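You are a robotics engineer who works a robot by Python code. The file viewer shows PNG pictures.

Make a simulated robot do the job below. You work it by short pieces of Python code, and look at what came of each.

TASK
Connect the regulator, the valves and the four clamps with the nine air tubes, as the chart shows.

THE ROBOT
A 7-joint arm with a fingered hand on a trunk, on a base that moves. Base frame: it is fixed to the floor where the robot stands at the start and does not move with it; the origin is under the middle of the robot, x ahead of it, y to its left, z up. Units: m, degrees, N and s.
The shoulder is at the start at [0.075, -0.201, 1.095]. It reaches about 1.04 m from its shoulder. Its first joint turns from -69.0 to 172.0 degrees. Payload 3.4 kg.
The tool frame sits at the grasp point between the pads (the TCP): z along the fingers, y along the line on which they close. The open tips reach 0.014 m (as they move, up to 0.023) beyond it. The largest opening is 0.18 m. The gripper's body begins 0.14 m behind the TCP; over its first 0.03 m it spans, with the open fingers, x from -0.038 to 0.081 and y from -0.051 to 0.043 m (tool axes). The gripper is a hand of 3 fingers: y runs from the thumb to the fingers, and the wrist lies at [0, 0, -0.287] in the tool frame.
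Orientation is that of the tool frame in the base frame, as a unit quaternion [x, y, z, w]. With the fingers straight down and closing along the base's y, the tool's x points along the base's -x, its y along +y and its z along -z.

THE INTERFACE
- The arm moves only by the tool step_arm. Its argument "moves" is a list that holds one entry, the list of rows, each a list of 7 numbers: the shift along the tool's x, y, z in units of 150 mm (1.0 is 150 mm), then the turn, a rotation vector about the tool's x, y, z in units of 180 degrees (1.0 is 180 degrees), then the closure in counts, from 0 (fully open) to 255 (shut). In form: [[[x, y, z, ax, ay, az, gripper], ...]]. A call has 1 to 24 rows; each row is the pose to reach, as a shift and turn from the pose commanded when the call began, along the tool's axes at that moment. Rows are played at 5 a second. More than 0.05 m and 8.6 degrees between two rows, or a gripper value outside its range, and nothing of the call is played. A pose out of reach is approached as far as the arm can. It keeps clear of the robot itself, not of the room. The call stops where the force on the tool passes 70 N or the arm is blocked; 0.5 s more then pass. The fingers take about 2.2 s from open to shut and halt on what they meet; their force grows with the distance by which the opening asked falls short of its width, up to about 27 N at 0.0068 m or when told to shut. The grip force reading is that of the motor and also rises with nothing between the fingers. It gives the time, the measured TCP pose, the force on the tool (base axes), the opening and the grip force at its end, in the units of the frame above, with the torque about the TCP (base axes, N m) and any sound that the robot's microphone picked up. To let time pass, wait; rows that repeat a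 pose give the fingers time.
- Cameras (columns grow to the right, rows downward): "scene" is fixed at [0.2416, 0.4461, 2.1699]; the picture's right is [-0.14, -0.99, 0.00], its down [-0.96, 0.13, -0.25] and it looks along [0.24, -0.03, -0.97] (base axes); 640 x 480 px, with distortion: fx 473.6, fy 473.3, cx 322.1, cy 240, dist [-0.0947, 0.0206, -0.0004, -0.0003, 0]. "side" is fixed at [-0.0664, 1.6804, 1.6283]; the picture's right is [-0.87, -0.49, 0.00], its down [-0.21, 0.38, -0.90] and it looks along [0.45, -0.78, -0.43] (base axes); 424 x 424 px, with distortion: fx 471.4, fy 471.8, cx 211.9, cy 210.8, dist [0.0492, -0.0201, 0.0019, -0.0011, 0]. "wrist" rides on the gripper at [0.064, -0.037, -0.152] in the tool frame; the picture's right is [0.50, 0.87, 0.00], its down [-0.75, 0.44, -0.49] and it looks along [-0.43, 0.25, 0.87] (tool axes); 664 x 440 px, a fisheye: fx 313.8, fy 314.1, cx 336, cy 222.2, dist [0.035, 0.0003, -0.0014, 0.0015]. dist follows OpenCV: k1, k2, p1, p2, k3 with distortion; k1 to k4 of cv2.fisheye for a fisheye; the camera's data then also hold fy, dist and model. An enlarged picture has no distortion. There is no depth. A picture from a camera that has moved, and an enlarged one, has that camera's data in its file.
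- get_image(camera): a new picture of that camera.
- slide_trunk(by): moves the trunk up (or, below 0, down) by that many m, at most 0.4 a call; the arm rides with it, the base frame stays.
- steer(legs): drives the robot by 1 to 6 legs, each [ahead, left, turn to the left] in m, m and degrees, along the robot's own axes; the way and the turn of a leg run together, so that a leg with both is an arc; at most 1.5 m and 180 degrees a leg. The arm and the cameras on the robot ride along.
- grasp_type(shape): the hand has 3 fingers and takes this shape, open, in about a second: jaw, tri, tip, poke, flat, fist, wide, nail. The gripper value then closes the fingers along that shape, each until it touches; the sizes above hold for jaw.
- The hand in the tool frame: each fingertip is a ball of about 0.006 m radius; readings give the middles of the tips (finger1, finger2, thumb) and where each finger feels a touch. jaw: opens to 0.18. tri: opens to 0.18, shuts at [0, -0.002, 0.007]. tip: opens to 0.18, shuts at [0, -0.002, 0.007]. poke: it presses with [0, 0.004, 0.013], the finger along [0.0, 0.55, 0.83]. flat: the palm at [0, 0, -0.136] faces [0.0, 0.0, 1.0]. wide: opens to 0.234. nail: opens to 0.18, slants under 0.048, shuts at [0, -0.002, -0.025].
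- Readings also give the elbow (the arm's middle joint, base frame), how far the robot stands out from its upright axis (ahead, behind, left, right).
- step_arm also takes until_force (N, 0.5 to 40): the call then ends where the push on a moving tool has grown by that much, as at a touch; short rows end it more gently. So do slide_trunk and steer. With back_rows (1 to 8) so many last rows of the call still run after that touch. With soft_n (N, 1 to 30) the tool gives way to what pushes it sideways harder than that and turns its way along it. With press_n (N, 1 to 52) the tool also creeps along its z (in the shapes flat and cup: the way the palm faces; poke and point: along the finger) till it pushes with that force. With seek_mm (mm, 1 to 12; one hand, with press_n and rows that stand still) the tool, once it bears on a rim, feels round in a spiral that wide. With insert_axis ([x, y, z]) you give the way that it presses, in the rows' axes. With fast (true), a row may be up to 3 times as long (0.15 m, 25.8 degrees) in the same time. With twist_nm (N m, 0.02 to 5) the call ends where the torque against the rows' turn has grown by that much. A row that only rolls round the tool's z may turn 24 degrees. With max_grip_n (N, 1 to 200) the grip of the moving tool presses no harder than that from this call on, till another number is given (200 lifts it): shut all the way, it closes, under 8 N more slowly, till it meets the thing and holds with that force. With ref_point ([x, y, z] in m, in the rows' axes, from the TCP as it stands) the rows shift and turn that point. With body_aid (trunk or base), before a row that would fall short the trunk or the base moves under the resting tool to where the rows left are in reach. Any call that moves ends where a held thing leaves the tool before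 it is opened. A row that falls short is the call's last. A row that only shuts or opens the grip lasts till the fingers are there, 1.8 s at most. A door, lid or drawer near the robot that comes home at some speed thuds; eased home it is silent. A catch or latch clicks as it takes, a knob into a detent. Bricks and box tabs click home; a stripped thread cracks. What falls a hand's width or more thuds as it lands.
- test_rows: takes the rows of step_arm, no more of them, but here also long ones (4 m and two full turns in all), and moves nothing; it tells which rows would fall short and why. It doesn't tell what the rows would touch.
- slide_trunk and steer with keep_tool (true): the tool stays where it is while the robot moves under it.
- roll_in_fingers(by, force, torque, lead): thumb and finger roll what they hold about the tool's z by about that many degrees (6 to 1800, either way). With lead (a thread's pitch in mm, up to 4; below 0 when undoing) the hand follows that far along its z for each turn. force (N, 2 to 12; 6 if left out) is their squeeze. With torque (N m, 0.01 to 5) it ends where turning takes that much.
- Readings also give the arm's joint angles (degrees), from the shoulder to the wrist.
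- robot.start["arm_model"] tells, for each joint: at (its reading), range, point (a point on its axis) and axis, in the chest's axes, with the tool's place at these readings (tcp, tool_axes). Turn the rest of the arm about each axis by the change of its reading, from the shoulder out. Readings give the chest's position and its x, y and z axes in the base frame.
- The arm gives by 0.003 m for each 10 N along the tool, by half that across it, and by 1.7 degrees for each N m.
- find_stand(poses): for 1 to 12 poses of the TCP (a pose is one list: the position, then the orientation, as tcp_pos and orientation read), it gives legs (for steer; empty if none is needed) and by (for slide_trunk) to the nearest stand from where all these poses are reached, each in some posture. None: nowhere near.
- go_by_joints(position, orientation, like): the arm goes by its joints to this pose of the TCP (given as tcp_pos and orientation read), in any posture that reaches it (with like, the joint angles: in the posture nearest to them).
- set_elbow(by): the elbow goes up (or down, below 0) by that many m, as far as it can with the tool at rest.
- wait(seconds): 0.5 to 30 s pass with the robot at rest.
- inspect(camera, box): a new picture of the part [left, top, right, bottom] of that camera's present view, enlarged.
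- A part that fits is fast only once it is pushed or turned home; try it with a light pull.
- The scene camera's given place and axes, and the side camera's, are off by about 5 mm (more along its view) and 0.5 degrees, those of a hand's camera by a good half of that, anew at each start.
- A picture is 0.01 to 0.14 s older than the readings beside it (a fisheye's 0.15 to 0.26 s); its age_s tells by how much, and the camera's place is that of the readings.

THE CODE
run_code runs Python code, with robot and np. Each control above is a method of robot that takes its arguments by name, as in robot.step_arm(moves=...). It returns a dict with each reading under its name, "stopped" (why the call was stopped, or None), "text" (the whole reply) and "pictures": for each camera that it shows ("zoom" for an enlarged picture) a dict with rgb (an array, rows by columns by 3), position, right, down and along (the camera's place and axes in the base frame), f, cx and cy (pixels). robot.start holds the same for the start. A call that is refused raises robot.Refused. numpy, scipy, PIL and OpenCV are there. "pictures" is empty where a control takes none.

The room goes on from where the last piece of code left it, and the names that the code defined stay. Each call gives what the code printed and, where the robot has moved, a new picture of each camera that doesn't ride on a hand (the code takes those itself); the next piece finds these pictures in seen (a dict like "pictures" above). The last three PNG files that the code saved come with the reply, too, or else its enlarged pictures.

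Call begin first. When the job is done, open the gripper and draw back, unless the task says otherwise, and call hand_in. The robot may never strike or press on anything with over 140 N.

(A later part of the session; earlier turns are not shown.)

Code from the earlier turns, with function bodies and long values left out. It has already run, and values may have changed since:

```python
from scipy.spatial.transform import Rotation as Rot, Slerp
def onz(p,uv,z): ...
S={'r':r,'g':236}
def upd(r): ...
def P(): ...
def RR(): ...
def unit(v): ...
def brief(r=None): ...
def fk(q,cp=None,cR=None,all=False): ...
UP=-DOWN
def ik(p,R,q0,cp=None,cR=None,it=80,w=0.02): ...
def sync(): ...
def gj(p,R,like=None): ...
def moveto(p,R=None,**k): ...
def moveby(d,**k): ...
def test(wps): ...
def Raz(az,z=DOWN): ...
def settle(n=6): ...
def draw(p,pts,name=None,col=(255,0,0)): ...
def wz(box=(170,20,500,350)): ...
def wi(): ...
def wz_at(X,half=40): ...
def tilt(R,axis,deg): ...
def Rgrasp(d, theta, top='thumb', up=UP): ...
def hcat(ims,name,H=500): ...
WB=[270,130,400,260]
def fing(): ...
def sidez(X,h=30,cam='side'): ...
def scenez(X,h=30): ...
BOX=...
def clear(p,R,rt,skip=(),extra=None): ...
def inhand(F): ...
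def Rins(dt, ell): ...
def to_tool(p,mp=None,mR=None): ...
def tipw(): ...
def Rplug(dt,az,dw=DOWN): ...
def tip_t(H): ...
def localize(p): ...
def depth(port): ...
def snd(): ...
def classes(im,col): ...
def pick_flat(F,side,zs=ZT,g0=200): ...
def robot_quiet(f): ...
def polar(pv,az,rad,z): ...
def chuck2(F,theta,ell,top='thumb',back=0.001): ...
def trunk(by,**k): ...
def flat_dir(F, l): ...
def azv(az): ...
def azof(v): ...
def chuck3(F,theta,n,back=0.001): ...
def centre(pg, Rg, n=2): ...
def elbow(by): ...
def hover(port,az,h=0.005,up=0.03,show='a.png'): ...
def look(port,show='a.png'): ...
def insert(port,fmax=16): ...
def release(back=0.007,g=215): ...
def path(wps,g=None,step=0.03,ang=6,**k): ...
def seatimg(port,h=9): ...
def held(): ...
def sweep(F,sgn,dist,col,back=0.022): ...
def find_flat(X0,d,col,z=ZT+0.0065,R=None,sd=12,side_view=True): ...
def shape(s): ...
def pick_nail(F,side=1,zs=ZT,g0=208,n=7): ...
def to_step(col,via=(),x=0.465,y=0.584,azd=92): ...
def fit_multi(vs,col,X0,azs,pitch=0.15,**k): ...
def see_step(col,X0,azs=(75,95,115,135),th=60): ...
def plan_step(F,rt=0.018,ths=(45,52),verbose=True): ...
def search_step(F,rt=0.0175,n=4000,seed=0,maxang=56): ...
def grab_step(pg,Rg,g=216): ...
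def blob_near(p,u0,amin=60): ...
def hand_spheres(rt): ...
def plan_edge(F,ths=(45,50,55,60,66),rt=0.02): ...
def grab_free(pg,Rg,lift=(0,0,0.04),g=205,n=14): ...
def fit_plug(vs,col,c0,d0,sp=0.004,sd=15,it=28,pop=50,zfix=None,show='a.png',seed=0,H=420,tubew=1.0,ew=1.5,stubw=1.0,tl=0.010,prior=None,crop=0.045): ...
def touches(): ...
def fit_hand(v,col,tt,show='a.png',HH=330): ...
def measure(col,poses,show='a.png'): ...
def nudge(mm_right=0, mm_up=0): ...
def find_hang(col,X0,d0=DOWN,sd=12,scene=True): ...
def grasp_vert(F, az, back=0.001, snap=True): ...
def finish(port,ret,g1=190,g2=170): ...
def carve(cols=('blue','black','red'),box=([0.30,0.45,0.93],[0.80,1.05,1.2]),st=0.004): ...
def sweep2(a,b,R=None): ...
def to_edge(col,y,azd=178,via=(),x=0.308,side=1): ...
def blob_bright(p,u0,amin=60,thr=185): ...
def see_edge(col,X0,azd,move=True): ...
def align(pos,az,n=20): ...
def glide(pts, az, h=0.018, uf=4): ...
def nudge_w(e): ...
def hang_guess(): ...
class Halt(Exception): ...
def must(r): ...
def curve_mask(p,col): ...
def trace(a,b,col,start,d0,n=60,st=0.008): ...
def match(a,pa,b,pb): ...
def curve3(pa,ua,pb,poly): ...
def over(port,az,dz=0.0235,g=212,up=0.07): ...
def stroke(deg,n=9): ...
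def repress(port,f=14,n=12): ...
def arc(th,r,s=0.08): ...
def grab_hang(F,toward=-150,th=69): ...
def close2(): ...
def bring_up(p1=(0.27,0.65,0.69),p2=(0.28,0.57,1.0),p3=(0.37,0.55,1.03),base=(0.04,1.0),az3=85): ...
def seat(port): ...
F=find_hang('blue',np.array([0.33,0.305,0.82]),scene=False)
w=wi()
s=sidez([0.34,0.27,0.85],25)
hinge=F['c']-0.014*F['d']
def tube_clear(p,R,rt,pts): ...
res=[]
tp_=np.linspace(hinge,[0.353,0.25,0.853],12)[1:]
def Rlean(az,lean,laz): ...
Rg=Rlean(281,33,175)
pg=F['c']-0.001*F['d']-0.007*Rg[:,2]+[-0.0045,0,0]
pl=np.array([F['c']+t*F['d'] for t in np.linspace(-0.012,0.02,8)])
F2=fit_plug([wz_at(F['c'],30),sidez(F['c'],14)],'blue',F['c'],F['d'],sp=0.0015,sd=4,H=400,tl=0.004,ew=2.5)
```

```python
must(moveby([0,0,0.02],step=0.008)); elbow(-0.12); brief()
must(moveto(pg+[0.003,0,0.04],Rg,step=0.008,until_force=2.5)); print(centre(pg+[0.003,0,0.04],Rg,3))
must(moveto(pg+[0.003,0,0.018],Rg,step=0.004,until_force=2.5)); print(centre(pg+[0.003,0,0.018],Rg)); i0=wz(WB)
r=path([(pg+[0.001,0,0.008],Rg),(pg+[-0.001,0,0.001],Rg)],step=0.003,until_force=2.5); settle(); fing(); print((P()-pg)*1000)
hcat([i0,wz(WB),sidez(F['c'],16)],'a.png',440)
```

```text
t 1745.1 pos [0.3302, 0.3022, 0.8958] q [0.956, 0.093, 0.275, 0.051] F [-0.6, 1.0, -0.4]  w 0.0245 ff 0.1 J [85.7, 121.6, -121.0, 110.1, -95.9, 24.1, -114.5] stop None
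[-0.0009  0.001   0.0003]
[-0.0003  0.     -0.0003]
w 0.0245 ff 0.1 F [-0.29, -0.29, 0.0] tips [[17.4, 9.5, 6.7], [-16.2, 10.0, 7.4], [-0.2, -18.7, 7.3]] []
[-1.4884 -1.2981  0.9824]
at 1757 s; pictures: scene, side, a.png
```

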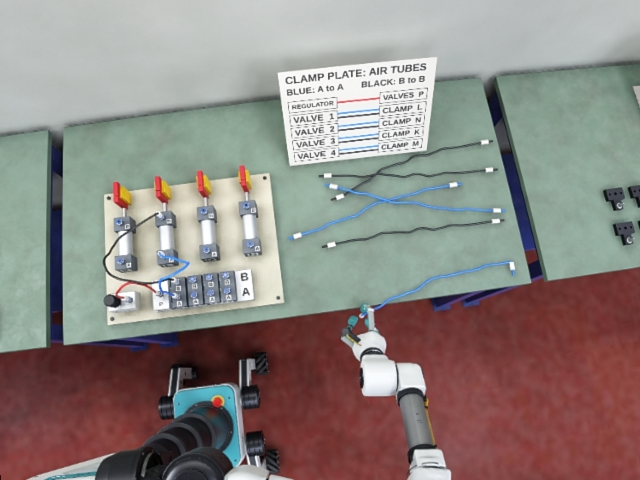

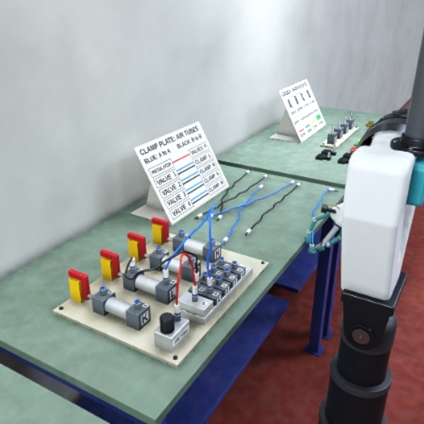

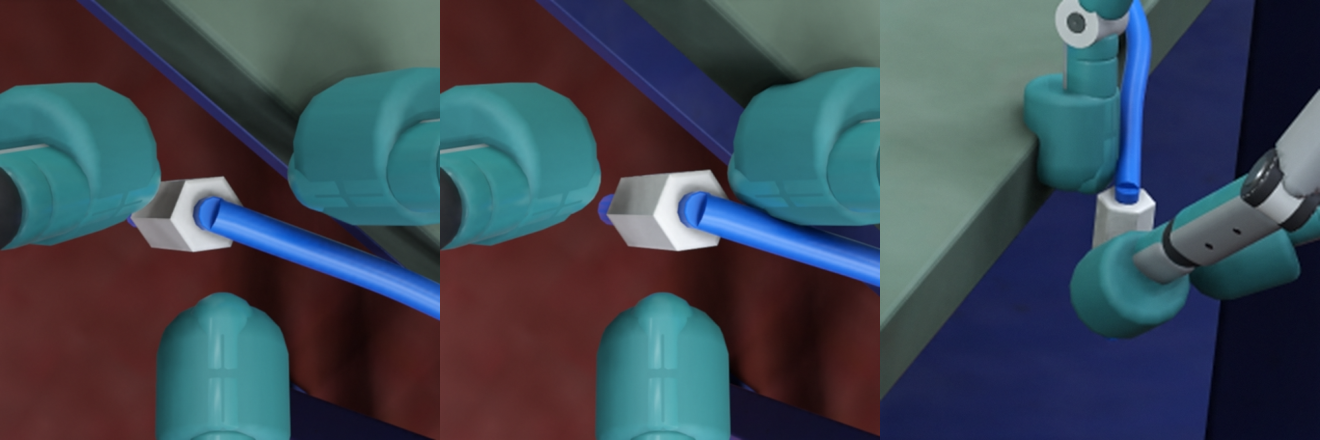

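```python
R2=Rlean(283,20,175); p2=F['c']+[-0.018,0,0.0]-0.007*R2[:,2]
print(clear(p2,R2,0.015))
must(moveto(p2,R2,g=222,step=0.003,ang=2.5,until_force=2.5)); settle(); fing()
hcat([wz(WB),sidez(F['c'],16)],'b.png',440)
```

```text
(0.0072, 'table', 2)
w 0.0224 ff 0.0 F [0.01, 0.39, -0.31] tips [[15.8, 9.4, 6.4], [-15.8, 9.1, 6.8], [0.0, -17.4, 7.7]] []
at 1760 s; pictures: scene, side, b.png
```

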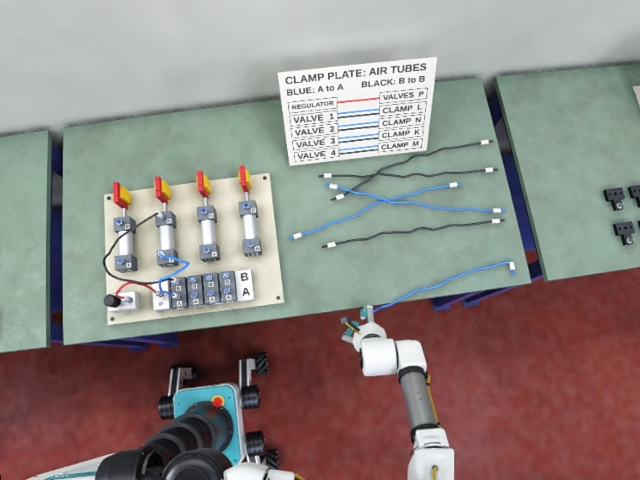

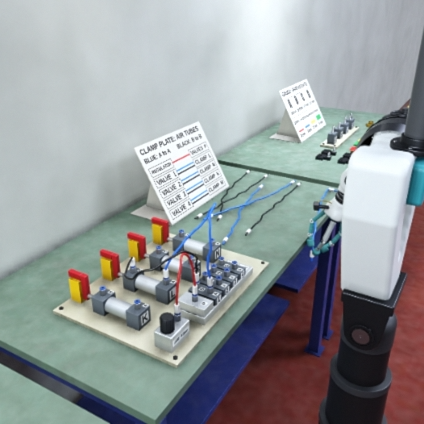

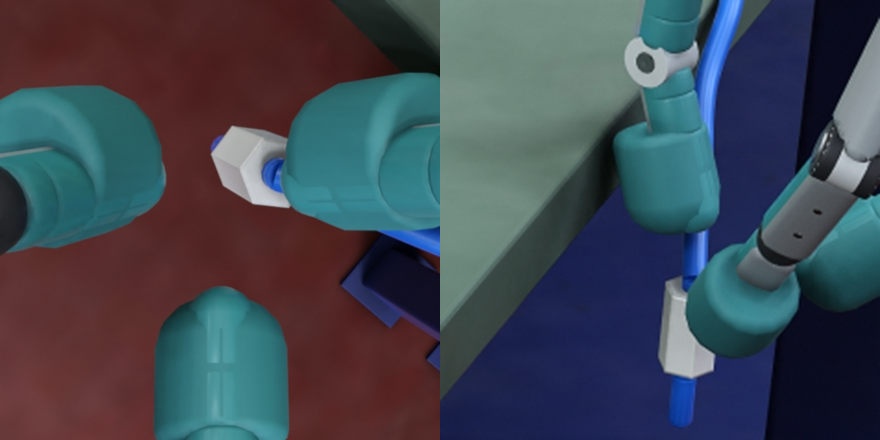

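```python
must(moveby([0.0,0.0,0.045],g=205,step=0.004,until_force=2.5)); upd(robot.wait(seconds=1.5))
hcat([wi(),sidez([0.34,0.25,0.84],30),scenez([0.37,0.12,0.85],70)],'b.png',400)
F=find_hang('blue',np.array([0.327,0.303,0.82]),scene=False)
```

```text
[0.3315 0.2991 0.7982] [0.00011154455789026324, 0.00011154455789027482]
{'c': array([0.3325, 0.2976, 0.7984]), 'd': array([-0.0118,  0.0181, -0.9998]), 'a': array([ 0.8815,  0.4722, -0.0018]), 'b': array([ 0.4721, -0.8813, -0.0216]), 's': 653}
at 1764 s; pictures: scene, side, b.png, a.png
```

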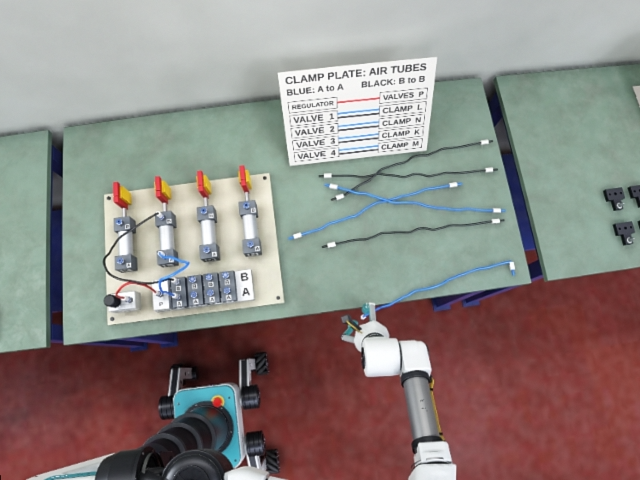

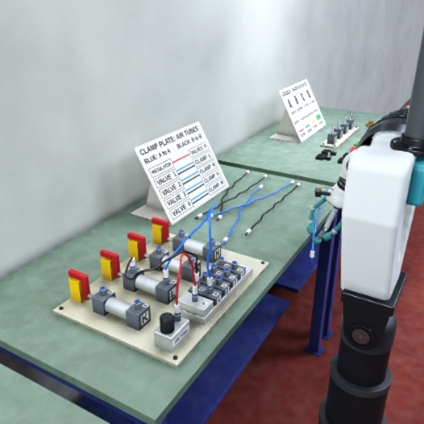

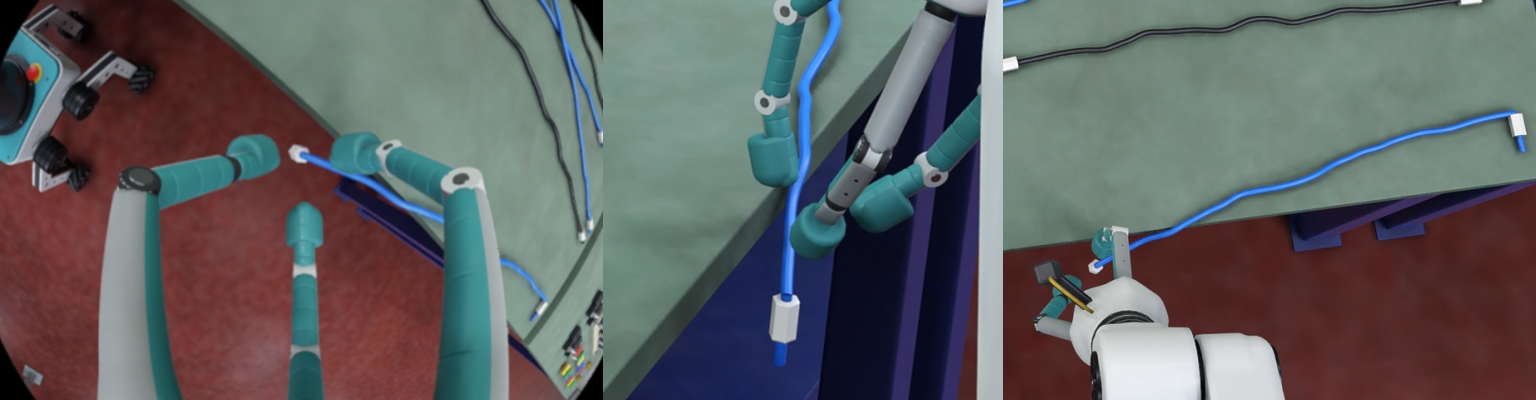

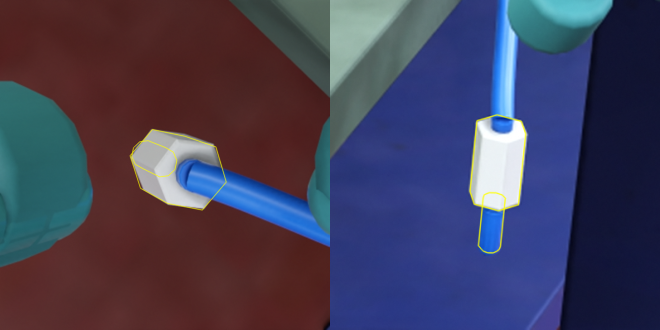

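```python
hinge=F['c']-0.014*F['d']
w=wi(); s=sidez([0.34,0.25,0.84],30); k=scenez([0.37,0.2,0.85],35)
tp_=np.vstack([np.linspace(hinge,[0.345,0.245,0.838],10)[1:],np.linspace([0.345,0.245,0.838],[0.357,0.19,0.853],6)[1:]])
pts={i:tp_[i] for i in (0,4,8,13)}
hcat([draw(w,pts),draw(s,pts),draw(k,pts)],'a.png',424)
res=[]
for az in range(240,361,10):
  for lean in (15,22,30,38,45):
    for laz in (140,160,180,200,220):
        R=Rlean(az,lean,laz); p=F['c']-0.001*F['d']-0.007*R[:,2]
        c1=clear(p,R,0.018)[0]; c2=min(tube_clear(p,R,0.018,tp_),tube_clear(p,R,0.012,tp_)+0.002)
        res.append((round(min(c1,c2),4),az,lean,laz,c1,round(c2,4)))
for L in (15,22,30,38,45): print(sorted([x for x in res if x[2]==L],reverse=True)[:4])
```

```text
[(-0.005, 360, 15, 140, -0.002, -0.005), (-0.005, 240, 15, 140, -0.002, -0.005), (-0.0054, 250, 15, 180, -0.0054, -0.0012), (-0.0056, 250, 15, 160, -0.0056, -0.0011)]
[(-0.0032, 250, 22, 160, -0.0013, -0.0032), (-0.0032, 250, 22, 140, -0.0032, -0.002), (-0.0038, 350, 22, 220, -0.0032, -0.0038), (-0.0043, 250, 22, 200, -0.0028, -0.0043)]
[(0.0014, 350, 30, 220, 0.0014, 0.0023), (-0.0001, 350, 30, 200, 0.0041, -0.0001), (-0.0007, 340, 30, 180, -0.0007, 0.0026), (-0.0009, 340, 30, 200, -0.0009, 0.0067)]
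[(0.0063, 350, 38, 220, 0.0063, 0.007), (0.005, 340, 38, 200, 0.005, 0.0076), (0.0044, 340, 38, 180, 0.005, 0.0044), (0.0036, 350, 38, 200, 0.0094, 0.0036)]
[(0.0068, 330, 45, 180, 0.0068, 0.0077), (0.0066, 340, 45, 200, 0.0092, 0.0066), (0.0058, 350, 45, 200, 0.0119, 0.0058), (0.0055, 360, 45, 220, 0.0072, 0.0055)]
at 1764 s; pictures: a.png
```

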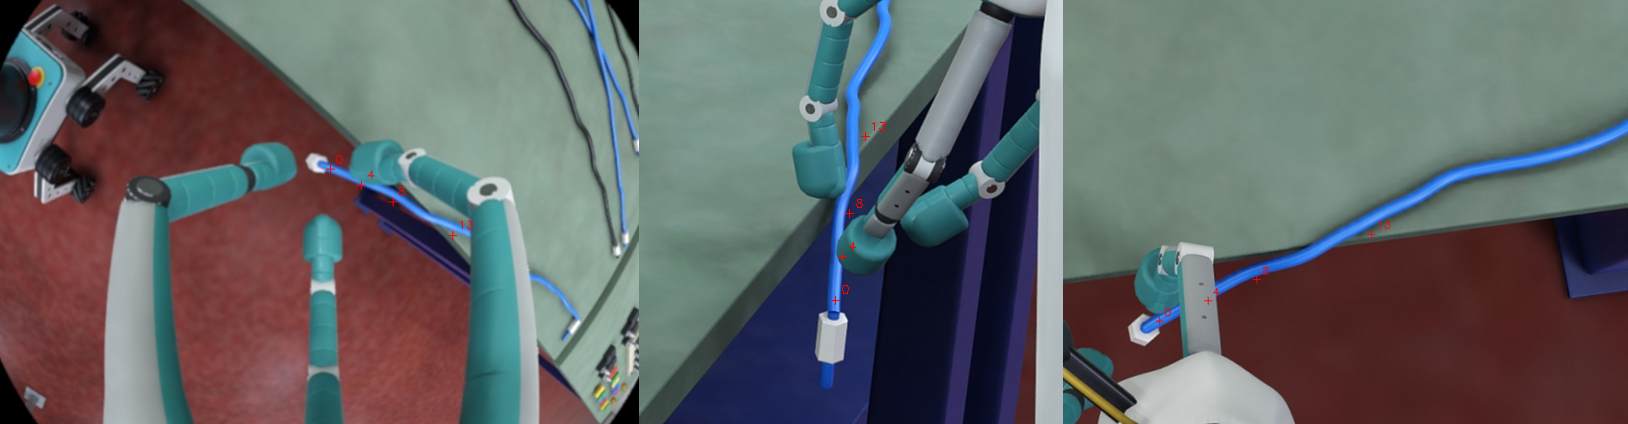

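```python
tp_=np.vstack([np.linspace(hinge,[0.348,0.245,0.838],10)[1:],np.linspace([0.348,0.245,0.838],[0.357,0.215,0.853],4)[1:]])
pl=np.array([F['c']+t*F['d'] for t in np.linspace(-0.012,0.02,8)])
Rg=Rlean(330,42,178); pg=F['c']-0.001*F['d']-0.007*Rg[:,2]
ad=unit(azv(160)*1.0+[0,0,0.25])
for t in (0.04,0.03,0.02,0.012,0.006,0):
    p=pg+t*ad; print(t,clear(p,Rg,0.02)[0],round(tube_clear(p,Rg,0.02,tp_),4),round(tube_clear(p,Rg,0.02,pl)-0.003,4))
must(moveby([-0.04,0.01,0.0],step=0.008,until_force=2.5))
print(test([(pg+0.05*ad+[0,0,0.03],Rg),(pg+0.04*ad,Rg),(pg,Rg)]).split('\n')[0]); brief()
```

```text
0.04 0.0403 0.0287 0.0217
0.03 0.0311 0.0205 0.0129
0.02 0.0219 0.0137 0.0054
0.012 0.0146 0.0101 0.0016
0.006 0.0091 0.0091 0.0013
0 0.0037 0.0099 0.0027
every row is in reach
t 1766.2 pos [0.2762, 0.3166, 0.8812] q [0.979, 0.109, 0.168, 0.035] F [-0.3, -0.2, -0.3]  w 0.0339 ff 0.1 J [78.6, 120.4, -115.2, 112.5, -98.2, 35.4, -110.3] stop None
at 1766 s; pictures: scene, side
```

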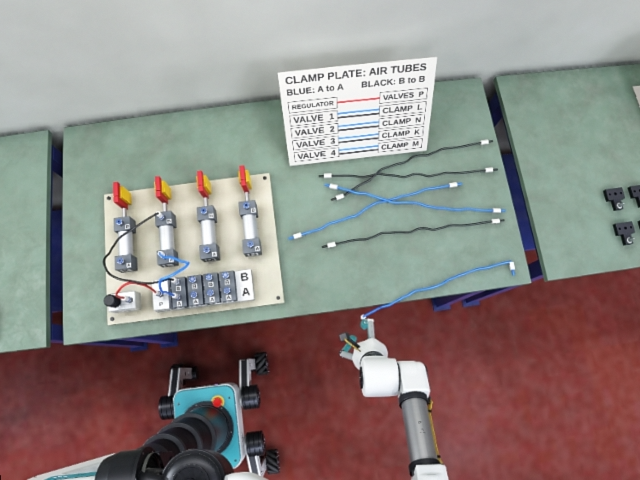

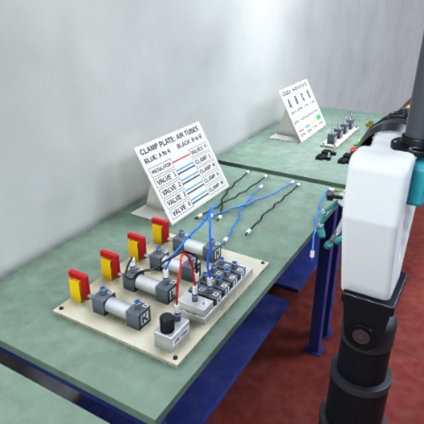

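```python
must(moveto(pg+0.06*ad+[0,0,0.03],Rg,g=208,step=0.01,ang=4)); must(moveto(pg+0.035*ad,Rg,step=0.008,until_force=2.5)); print(centre(pg+0.035*ad,Rg,3)); brief()
F2=fit_plug([wz_at(F['c'],30),sidez(F['c'],14),scenez(F['c'],14)],'blue',F['c'],F['d'],sp=0.0015,sd=4,H=400,tl=0.004,ew=2.5); print(F2,azof(F2['a']))
```

```text
[ 0.0002  0.0001 -0.0001]
t 1773.1 pos [0.2962, 0.3095, 0.813] q [0.81, 0.467, 0.301, 0.189] F [-0.3, 0.2, 0.7] [0.03, 0.11, 0.21] w 0.0323 ff 0.0 J [58.1, 106.0, -126.5, 101.0, -101.0, -19.6, -149.1] stop None
{'c': array([0.3325, 0.298 , 0.7994]), 'd': array([ 0.0024,  0.0207, -0.9998]), 'a': array([0.8729, 0.4877, 0.0122]), 'b': array([ 0.4879, -0.8727, -0.0169]), 's': 793} 29.2
at 1773 s; pictures: scene, side, a.png
```

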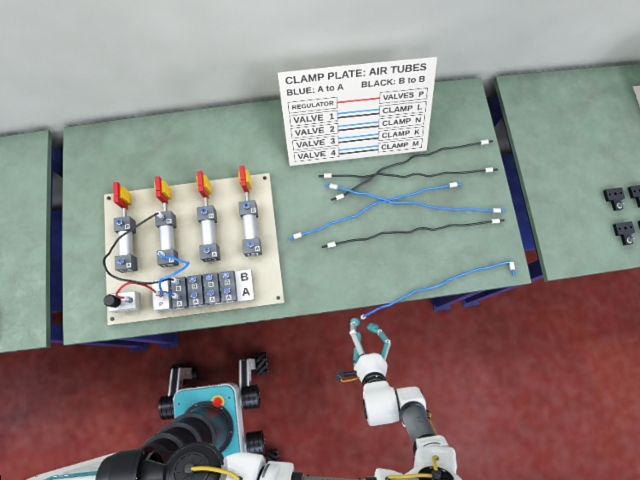

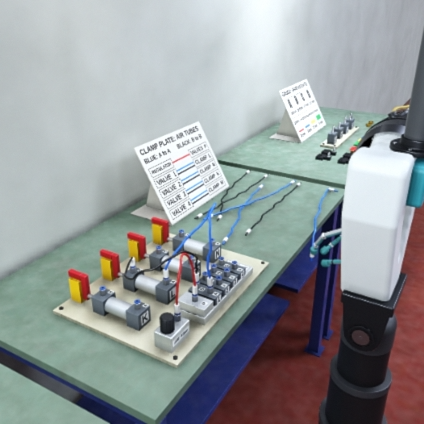

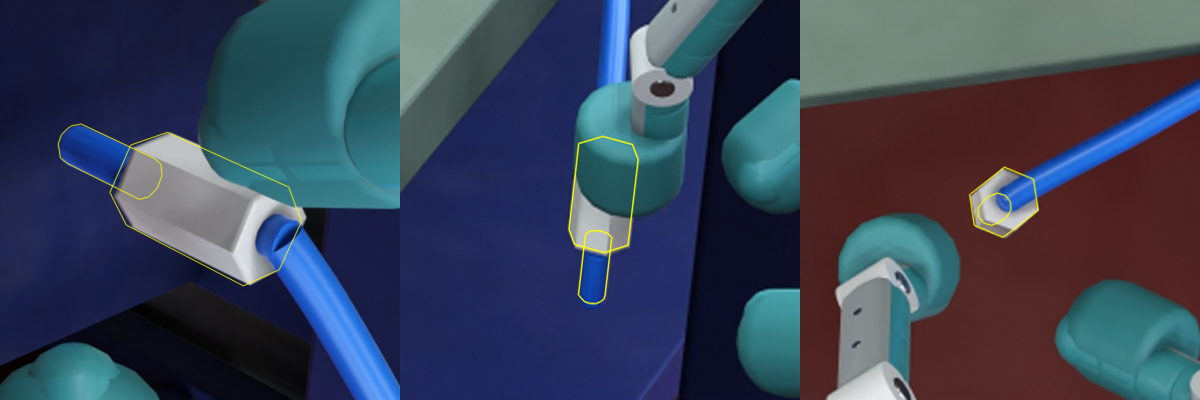

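```python
pg=F2['c']-0.001*F2['d']-0.007*Rg[:,2]
must(moveto(pg+0.015*ad,Rg,step=0.004,until_force=2.5)); print(centre(pg+0.015*ad,Rg)*1000)
must(moveto(pg+0.001*ad,Rg,g=212,step=0.003,until_force=2.5)); settle(); print((P()-pg)*1000); fing()
hcat([draw(wz(WB),{'c':F2['c']}),draw(sidez(F2['c'],16),{'c':F2['c']}),draw(scenez(F2['c'],16),{'c':F2['c']})],'b.png',400)
```

```text
[-0.8222 -0.7143 -1.4948]
[-1.7967  1.1629 -0.4568]
w 0.0302 ff 0.1 F [-0.27, 0.19, 0.09] tips [[18.5, 11.2, 7.9], [-18.6, 10.6, 6.7], [-0.1, -21.8, 8.3]] []
at 1779 s; pictures: scene, side, b.png
```

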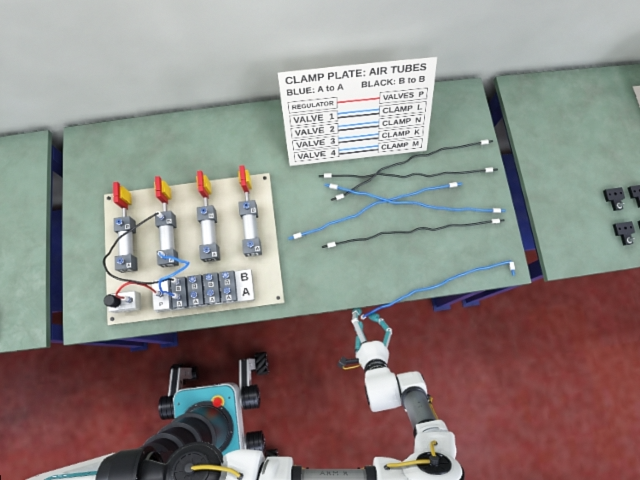

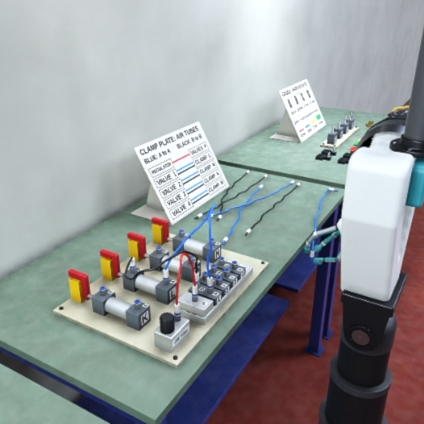

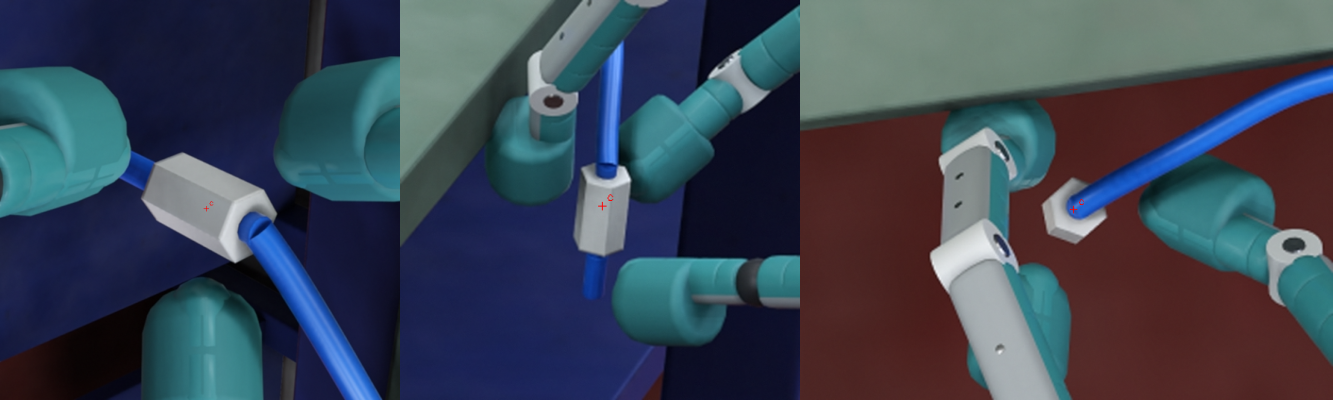

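```python
moveby([0.001,-0.0007,0.0003],step=0.002)
print(close2()); brief()
```

```text
w 0.0097 ff 7.6 F [-0.01, 0.21, -0.15] tips [[8.8, 5.4, 7.6], [-10.8, 6.9, 6.8], [0.5, -7.6, 6.3]] ['touch: [[0.0045, 0.0038, 0.0063], [-0.0075, 0.0048, 0.0074], [-0.0008, -0.0038, 0.0074]]']
w 0.01 ff 13.2 F [0.0, -0.23, -0.07] tips [[8.1, 3.4, 5.9], [-11.3, 5.7, 7.3], [-0.5, -7.2, 5.7]] ['touch: [[0.0046, 0.0046, 0.0057], [-0.0085, 0.0047, 0.0072], [-0.0012, -0.0023, 0.0071]]']
True
t 1782.2 pos [0.3277, 0.2984, 0.8049] q [0.81, 0.467, 0.301, 0.189] F [-0.3, -0.7, -0.7] [0.0, -0.23, -0.07] w 0.01 ff 13.2 J [57.7, 102.5, -123.4, 97.6, -101.6, -17.5, -145.8] stop None
    ['touch: [[0.0046, 0.0046, 0.0057], [-0.0085, 0.0047, 0.0072], [-0.0012, -0.0023, 0.0071]]']
at 1782 s; pictures: scene, side, a.png
```

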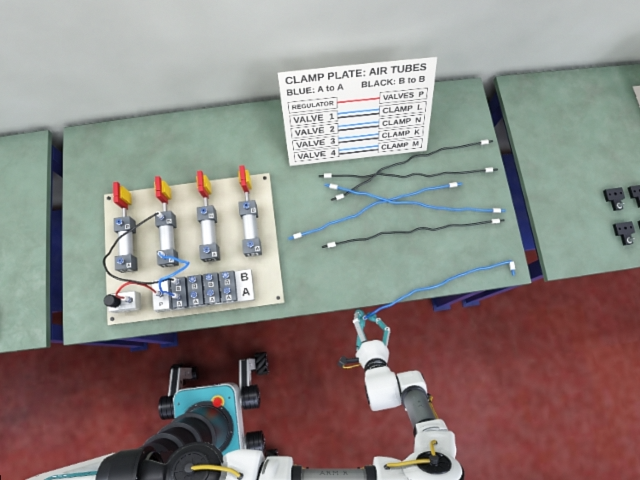

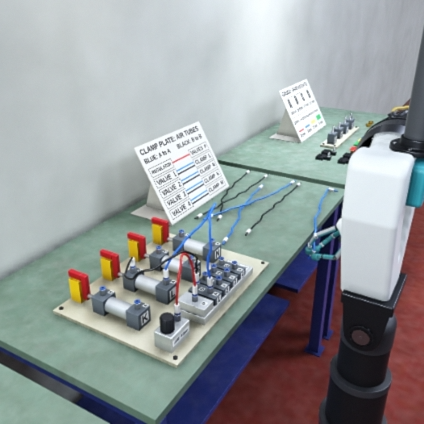

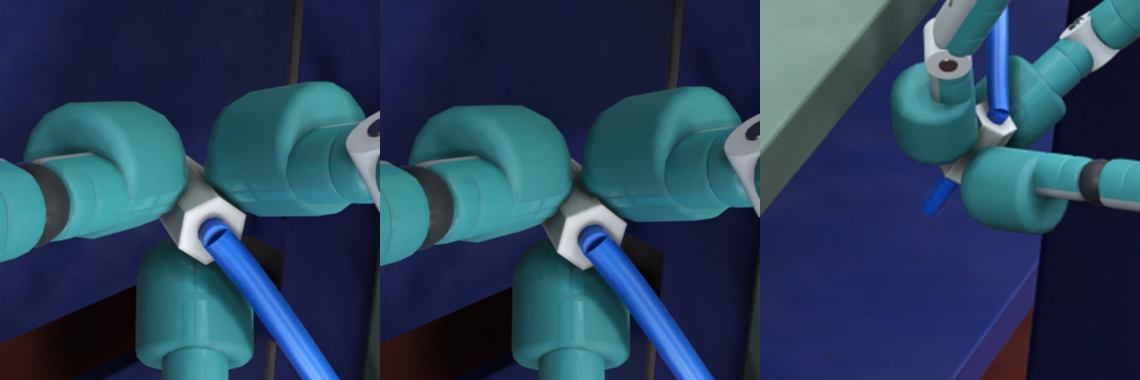

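```python
must(moveby([-0.015,0,0.03],step=0.006,until_force=3))
print(test([([0.30,0.31,0.90],Rlean(315,25,178)),([0.30,0.34,0.96],Raz(290))]).split('\n')[0])
must(path([([0.305,0.305,0.90],Rlean(315,25,178)),([0.305,0.33,0.96],Raz(285))],step=0.01,ang=4)); settle(); brief(); fing()
hcat([wi(),wz(WB),sidez(tipw(),16)],'a.png',400)
```

```text
would fall short: row 2 (row 2: joint 2, 5 at its end (1 is at the shoulder); short by 0.015 m and 7.0 degrees; another posture of the arm reaches the last pose; with body_aid the robot looks for a place from which the rows are in reach)
SHORT [ 0.0004 -0.0047 -0.0136] 7.827482916523247
t 1788.4 pos [0.3054, 0.3253, 0.9464] q [0.982, 0.182, 0.04, 0.018] F [0.1, 0.4, -0.8]  w 0.0105 ff 9.2 J [-35.7, 147.2, -37.0, 119.2, -162.2, -9.8, 3.3] stop None
    ['touch: [[0.0038, 0.0022, 0.0049], [-0.0084, 0.0069, 0.0067], [0.0005, -0.0019, 0.0056]]', 'out of reach, approached as far as the arm can: row 16 (row 16: joint 2, 5 at its end (1 is at the shoulder); short by 0.007 m and 4.0 degrees)']
Traceback (most recent call last):
  File "code197", line 3, in <module>
    must(path([([0.305,0.305,0.90],Rlean(315,25,178)),([0.305,0.33,0.96],Raz(285))],step=0.01,ang=4)); settle(); brief(); fing()
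    ~~~~^^^^^^^^^^^^^^^^^^^^^^^^^^^^^^^^^^^^^^^^^^^^^^^^^^^^^^^^^^^^^^^^^^^^^^^^^^^^^^^^^^^^^^^^^^^^^
  File "code100", line 3, in must
    if r['stopped'] or r.get('short'): raise Halt(r['stopped'] or 'short')
                                       ^^^^^^^^^^^^^^^^^^^^^^^^^^^^^^^^^^^
Halt: short
at 1788 s; pictures: scene, side
```

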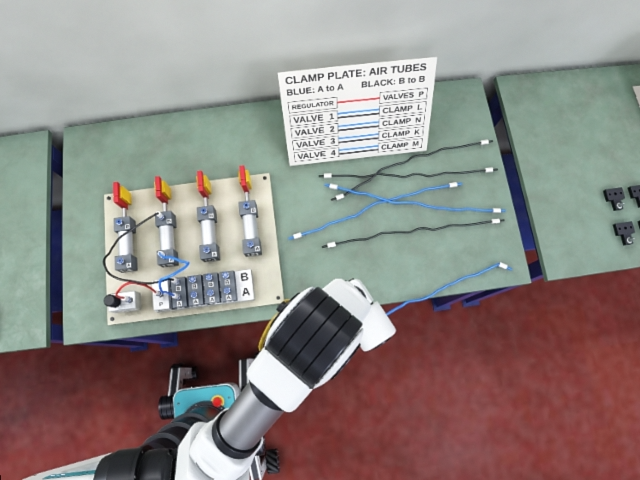

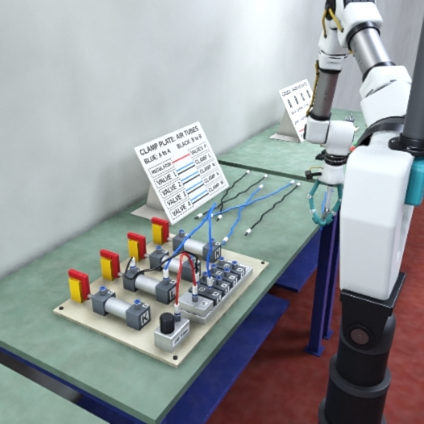

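```python
settle(); fing(); hcat([wz(WB),sidez(tipw(),16)],'a.png',400)
print(S['r']['text']); print([(j['range']) for j in robot.start['arm_model']['joints']] if 'joints' in robot.start['arm_model'] else robot.start['arm_model'])
```

```text
w 0.0105 ff 9.2 F [-0.01, -0.21, 0.2] tips [[8.0, 1.3, 4.8], [-10.9, 7.9, 7.8], [-0.6, -5.4, 5.0]] ['touch: [[0.0037, 0.0015, 0.0054], [-0.0081, 0.0072, 0.0067], [0.0001, -0.0023, 0.0061]]']
time: 1788.9
tcp_pos: [0.3055, 0.3254, 0.9463]
orientation: [0.982, 0.182, 0.04, 0.018]
force: [0.5, -0.8, 0.0]
mean force: [-0.01, -0.21, 0.2]
torque: [0.05, -0.02, -0.02]
gripper_width: 0.0105
finger_force: 9.2
shape: tri
fingertips: [[0.008, 0.0013, 0.0048], [-0.0109, 0.0079, 0.0078], [-0.0006, -0.0054, 0.005]]
touch: [[0.0037, 0.0015, 0.0054], [-0.0081, 0.0072, 0.0067], [0.0001, -0.0023, 0.0061]]
joint angles: [-35.7, 147.2, -37.0, 119.2, -162.2, -9.8, 3.3]
elbow: [0.263, 0.4517, 1.5791]
trunk travel left (down, up): [-0.446, 0.097]
robot x, y, heading: [0.041, 0.881, -0.9]
stands out: [0.36, 0.288, 0.27, 0.608]
chest position: [0.0438, 0.8711, 1.3401]
chest axes: [[0.9999, -0.009, -0.007], [0.009, 0.9999, 0.0055], [0.007, -0.0056, 1.0]]
{'at': [157.9, -23.54, -78.83, 65.21, -36.99, 96.72, -172.28], 'range': [[-66.0, 170.0], [-23.0, 147.0], [-147.0, 147.0], [2.0, 144.0], [-164.0, 164.0], [-115.0, 115.0], [-172.0, 172.0]], 'point': [[0.017, -0.1263, 0.0001], [0.017, -0.2012, 0.0001], [0.0565, -0.1551, 0.0983], [0.1383, -0.0187, 0.318], [0.1354, 0.0927, 0.3573], [0.034, 0.3215, 0.3671], [0.0444, 0.3216, 0.3131]], 'axis': [[0.0, -1.0, -0.0002], [0.9275, 0.0001, -0.3737], [0.3426, 0.3992, 0.8504], [-0.881, -0.1777, 0.4384], [-0.1525, 0.984, 0.0925], [-0.9731, -0.1331, -0.1878], [0.1892, 0.0027, -0.9819]], 'slides': [False, False, False, False,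 False, False, False], 'tcp': [0.0883, 0.3223, 0.0851], 'tool_axes': [[-0.9819, 0.0013, -0.1892], [0.0008, 1.0, 0.0028], [0.1892, 0.0027, -0.9819]]}
at 1789 s; pictures: scene, side, a.png
```

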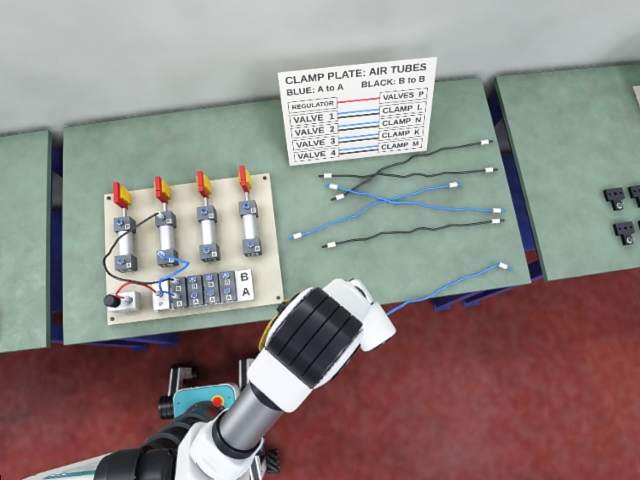

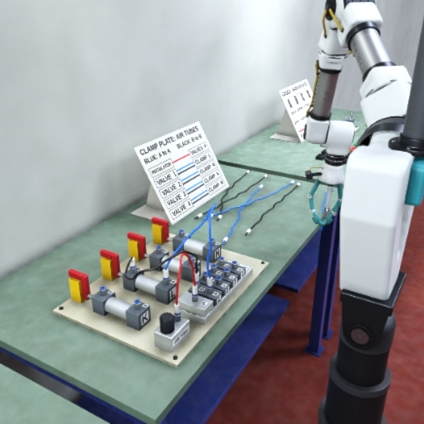

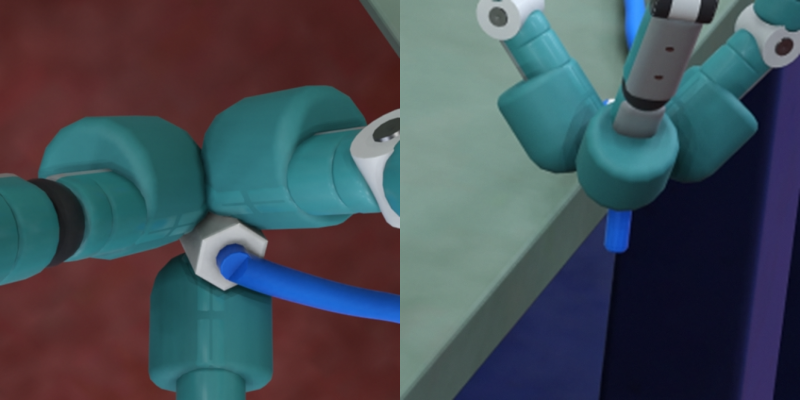

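```python
q0=np.array(S['r']['joint angles'])
for tgt in ([0.28,0.36,1.02],[0.28,0.42,1.05],[0.32,0.33,1.0]):
  for qs in ([75,105,-90,105,-90,70,-50],[20,120,-60,110,-110,50,-30],[-10,135,-45,115,-130,30,-10]):
    q1,err,mg,el=ik(np.array(tgt),Raz(285),qs,it=25,w=0.0)
    tr=[fk(q0+(q1-q0)*t) for t in np.linspace(0,1,9)]
    print(tgt,q1.round(),round(err,4),el.round(2)); print('   ',[np.round(p,2).tolist() for p,R in tr[2:-1:2]],[round(np.degrees(np.arccos(-R[2,2]))) for p,R in tr])
```

```text
[0.28, 0.36, 1.02] [  64.  115.  -78.  118.  -86.   74. -102.] 0.0 [-0.06  0.31  1.4 ]
code199:6: RuntimeWarning: invalid value encountered in arccos
  print(tgt,q1.round(),round(err,4),el.round(2)); print('   ',[np.round(p,2).tolist() for p,R in tr[2:-1:2]],[round(np.degrees(np.arccos(-R[2,2]))) for p,R in tr])
Traceback (most recent call last):
  File "code199", line 6, in <module>
    print(tgt,q1.round(),round(err,4),el.round(2)); print('   ',[np.round(p,2).tolist() for p,R in tr[2:-1:2]],[round(np.degrees(np.arccos(-R[2,2]))) for p,R in tr])
                                                                                                                ~~~~~^^^^^^^^^^^^^^^^^^^^^^^^^^^^^^^^
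ValueError: cannot convert float NaN to integer
at 1789 s; pictures: none, as the robot has not moved
```

```python
for tgt in ([0.28,0.36,1.02],[0.32,0.33,1.0]):
  for qs in ([75,105,-90,105,-90,70,-50],[20,120,-60,110,-110,50,-30],[-10,135,-45,115,-130,30,-10]):
    q1,err,mg,el=ik(np.array(tgt),Raz(285),qs,it=25,w=0.0)
    tr=[fk(q0+(q1-q0)*t) for t in np.linspace(0,1,9)]
    print(tgt,q1.round(),round(err,4),el.round(2)); print('   ',[np.round(p,2).tolist() for p,R in tr[2:-1:2]],[round(np.degrees(np.arccos(min(1,-R[2,2])))) for p,R in tr],[round(azof(R[:,1])) for p,R in tr])
```

```text
[0.28, 0.36, 1.02] [  64.  115.  -78.  118.  -86.   74. -102.] 0.0 [-0.06  0.31  1.4 ]
    [[0.35, 0.21, 1.03], [0.31, 0.17, 1.05], [0.27, 0.23, 1.02]] [5, 21, 32, 38, 38, 33, 24, 13, 0] [-69, -74, -83, -91, -96, -97, -93, -86, -75]
[0.28, 0.36, 1.02] [  30.  122.  -60.  118.  -75.   56. -106.] 0.0 [-0.02  0.33  1.5 ]
    [[0.35, 0.26, 1.0], [0.33, 0.22, 1.02], [0.29, 0.25, 1.02]] [5, 17, 25, 30, 31, 28, 21, 12, 0] [-69, -72, -77, -82, -85, -86, -85, -81, -75]
[0.28, 0.36, 1.02] [ -29.  147.  -40.  127. -163.  -19.   16.] 0.1144 [0.23 0.44 1.6 ]
    [[0.29, 0.35, 0.95], [0.28, 0.37, 0.95], [0.26, 0.39, 0.96]] [5, 4, 5, 5, 6, 8, 9, 11, 13] [-69, -71, -72, -74, -76, -77, -79, -80, -82]
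[0.32, 0.33, 1.0] [  65.  108.  -79.  108.  -87.   74. -105.] 0.0 [-0.02  0.29  1.38]
    [[0.35, 0.2, 1.02], [0.31, 0.14, 1.04], [0.29, 0.2, 1.0]] [5, 21, 33, 39, 39, 34, 24, 13, 0] [-69, -75, -83, -92, -98, -98, -94, -86, -75]
[0.32, 0.33, 1.0] [  25.  115.  -55.  109.  -75.   57. -108.] 0.0 [0.01 0.31 1.47]
    [[0.36, 0.25, 0.99], [0.35, 0.2, 1.01], [0.32, 0.23, 1.0]] [5, 17, 26, 31, 32, 29, 22, 12, 0] [-69, -72, -77, -82, -85, -86, -85, -81, -75]
[0.32, 0.33, 1.0] [ -35.  147.  -37.  118. -164.  -22.   18.] 0.0887 [0.26 0.44 1.58]
    [[0.3, 0.33, 0.95], [0.29, 0.34, 0.95], [0.29, 0.35, 0.95]] [5, 4, 4, 4, 5, 6, 7, 8, 9] [-69, -71, -72, -74, -75, -77, -78, -80, -81]
at 1789 s; pictures: none, as the robot has not moved
```

```python
r=gj(np.array([0.29,0.36,1.02]),Raz(285),like=[35,120,-62,117,-76,58,-105]); settle(); brief(); fing()
hcat([wi(),wz(WB),sidez(tipw(),16)],'a.png',400)
```

```text
Traceback (most recent call last):
  File "code201", line 1, in <module>
    r=gj(np.array([0.29,0.36,1.02]),Raz(285),like=[35,120,-62,117,-76,58,-105]); settle(); brief(); fing()
  File "code10", line 6, in gj
    r=upd(robot.go_by_joints(position=[float(x) for x in p],orientation=Q(R),**k))
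          ~~~~~~~~~~~~~~~~~~^^^^^^^^^^^^^^^^^^^^^^^^^^^^^^^^^^^^^^^^^^^^^^^^^^^^^
Refused: it found no way there; nothing moved
at 1789 s; pictures: scene, side
```

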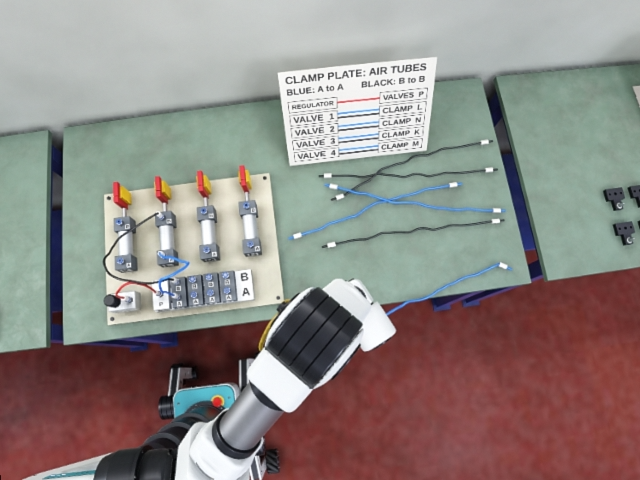

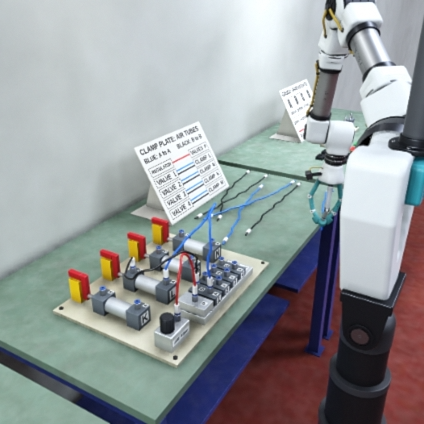

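```python
def jpath(q1,n=12):
    q0=np.array(S['r']['joint angles']); p0,R0=fk(q0); dp=P()-p0; dR=RR()@R0.T
    return [(p+dp,dR@R) for p,R in (fk(q0+(np.array(q1)-q0)*t) for t in np.linspace(0,1,n+1)[1:])]
def reach(wps):
    t=test(wps).split('\n')[0]
    if 'every row' not in t: raise Halt(t)
sync(); wps=jpath([-25,138,-42,116,-150,25,-12],6); print([np.round(p,2).tolist() for p,R in wps],[np.round(R[:,2],2).tolist() for p,R in wps])
reach(wps); must(path(wps,step=0.012,ang=4)); settle(); brief()
```

```text
[[0.32, 0.3, 0.95], [0.33, 0.27, 0.96], [0.34, 0.24, 0.97], [0.34, 0.21, 0.98], [0.34, 0.18, 0.99], [0.33, 0.15, 1.0]] [[0.15, -0.11, -0.98], [0.21, -0.2, -0.96], [0.25, -0.29, -0.92], [0.27, -0.38, -0.88], [0.28, -0.47, -0.84], [0.27, -0.56, -0.79]]
t 1794.1 pos [0.3299, 0.1518, 1.0003] q [0.941, 0.086, 0.114, 0.306] F [-0.5, 0.5, -0.3] [-0.04, -0.1, 0.03] w 0.0105 ff 8.8 J [-15.4, 132.5, -44.1, 114.4, -139.4, 27.4, -30.4] stop None
    ['touch: [[0.0043, 0.0019, 0.0053], [-0.0078, 0.0071, 0.007], [0.0007, -0.0023, 0.006]]']
at 1794 s; pictures: scene, side
```

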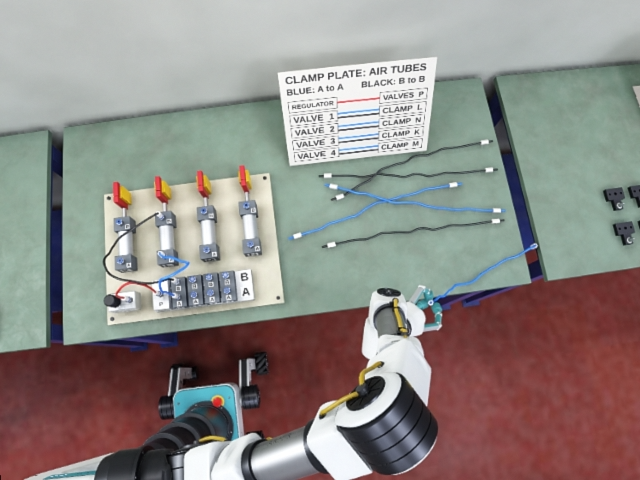

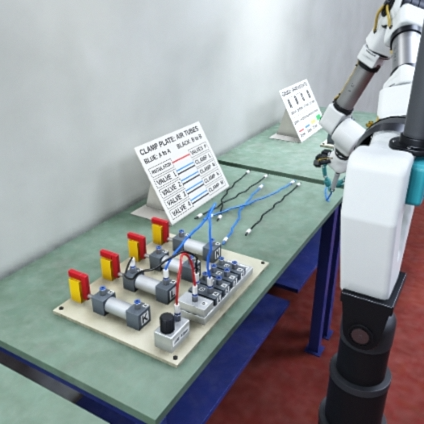

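```python
q1,err,mg,el=ik(np.array([0.33,0.33,1.0]),Raz(280),[50,112,-70,108,-85,68,-100],it=25,w=0.0); print(q1,err)
sync(); wps=jpath(q1,8); print([np.round(p,2).tolist() for p,R in wps])
reach(wps); must(path(wps,step=0.012,ang=4,until_force=4)); settle(); brief(); fing()
hcat([wi(),wz(WB),sidez(tipw(),16)],'a.png',400)
```

```text
[  44.5087  108.6332  -64.774   107.248   -82.6762   68.3138 -100.0721] 2.835214833949271e-16
[[0.32, 0.14, 1.01], [0.31, 0.14, 1.01], [0.3, 0.15, 1.01], [0.29, 0.17, 1.0], [0.29, 0.2, 0.99], [0.3, 0.24, 0.98], [0.32, 0.28, 0.99], [0.33, 0.33, 1.0]]
t 1806.3 pos [0.3326, 0.3292, 0.9984] q [0.996, 0.087, 0.0, 0.001] F [0.7, 0.0, 0.2] [0.04, 0.13, -0.58] w 0.0102 ff 9.3 J [2.9, 123.8, -46.4, 108.7, -61.1, 43.9, -109.6] stop None
    ['touch: [[0.0035, 0.0015, 0.0055], [-0.0077, 0.0074, 0.0065], [-0.0003, -0.0014, 0.0054]]']
w 0.0102 ff 9.3 F [0.04, 0.13, -0.58] tips [[8.2, 1.5, 5.2], [-10.9, 7.9, 7.8], [-0.6, -5.4, 5.0]] ['touch: [[0.0035, 0.0015, 0.0055], [-0.0077, 0.0074, 0.0065], [-0.0003, -0.0014, 0.0054]]']
at 1807 s; pictures: scene, side, a.png
```

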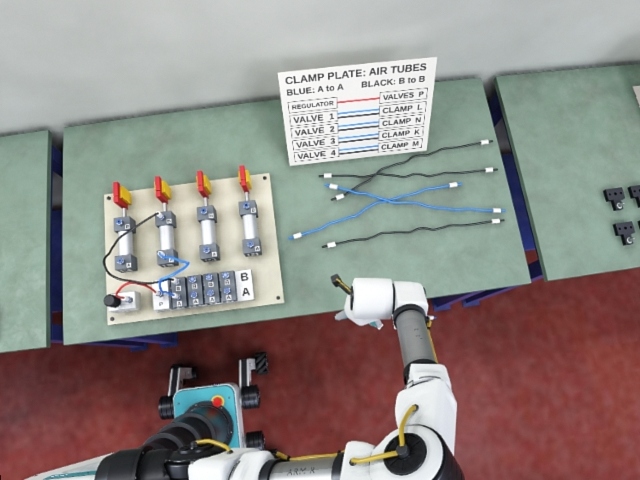

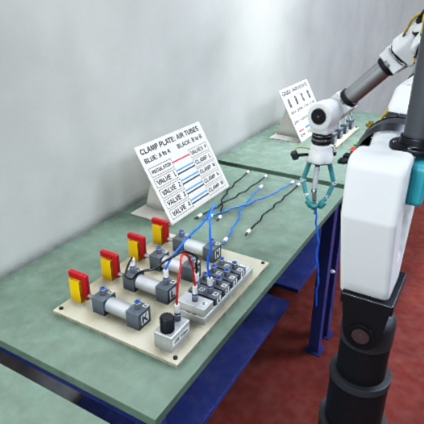

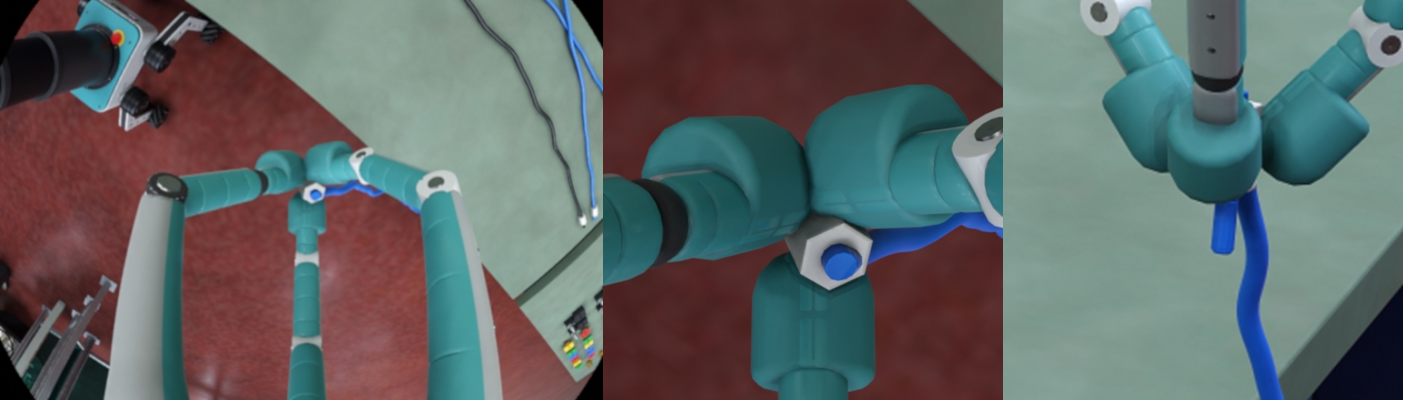

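```python
must(moveto([0.31,0.36,1.0],Raz(260),step=0.01,ang=5)); elbow(-0.14); brief()
wps=[([0.31,0.47,1.0],Raz(215)),([0.33,0.575,1.0],Raz(185))]; reach(wps); must(path(wps,step=0.012,ang=5)); upd(robot.wait(seconds=2)); brief()
wps=[([0.44,0.58,0.995],Raz(185)),([0.52,0.60,0.995],Raz(185))]; reach(wps); must(path(wps,step=0.008,until_force=3)); settle(); fing()
hcat([wi(),wz(WB),sidez([0.44,0.58,0.92],60)],'a.png',400)
```

```text
t 1813.5 pos [0.3104, 0.3602, 1.0011] q [0.996, -0.089, -0.001, -0.003] F [0.4, -0.1, -0.3]  w 0.0102 ff 8.9 J [48.1, 111.1, -68.2, 114.0, -84.0, 67.7, -75.9] stop None
    ['touch: [[0.0041, 0.0017, 0.0049], [-0.0076, 0.0072, 0.0071], [0.0003, -0.0014, 0.006]]']
t 1820.0 pos [0.3326, 0.5749, 1.0018] q [0.737, -0.676, -0.001, -0.005] F [-0.9, 0.5, -0.1] [0.05, 0.06, -0.26] w 0.0102 ff 9.6 J [46.9, 84.9, -53.8, 133.5, -97.7, 87.1, 42.2] stop None
    ['touch: [[0.0048, 0.0014, 0.0051], [-0.0071, 0.0074, 0.007], [0.0012, -0.0003, 0.0061]]']
w 0.0102 ff 8.8 F [0.1, 0.11, -0.58] tips [[8.2, 1.5, 5.2], [-10.9, 7.9, 7.8], [-0.6, -5.4, 5.0]] ['touch: [[0.0042, 0.001, 0.005], [-0.0081, 0.0073, 0.0067], [0.0009, -0.0012, 0.0065]]']
at 1830 s; pictures: scene, side, a.png
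```

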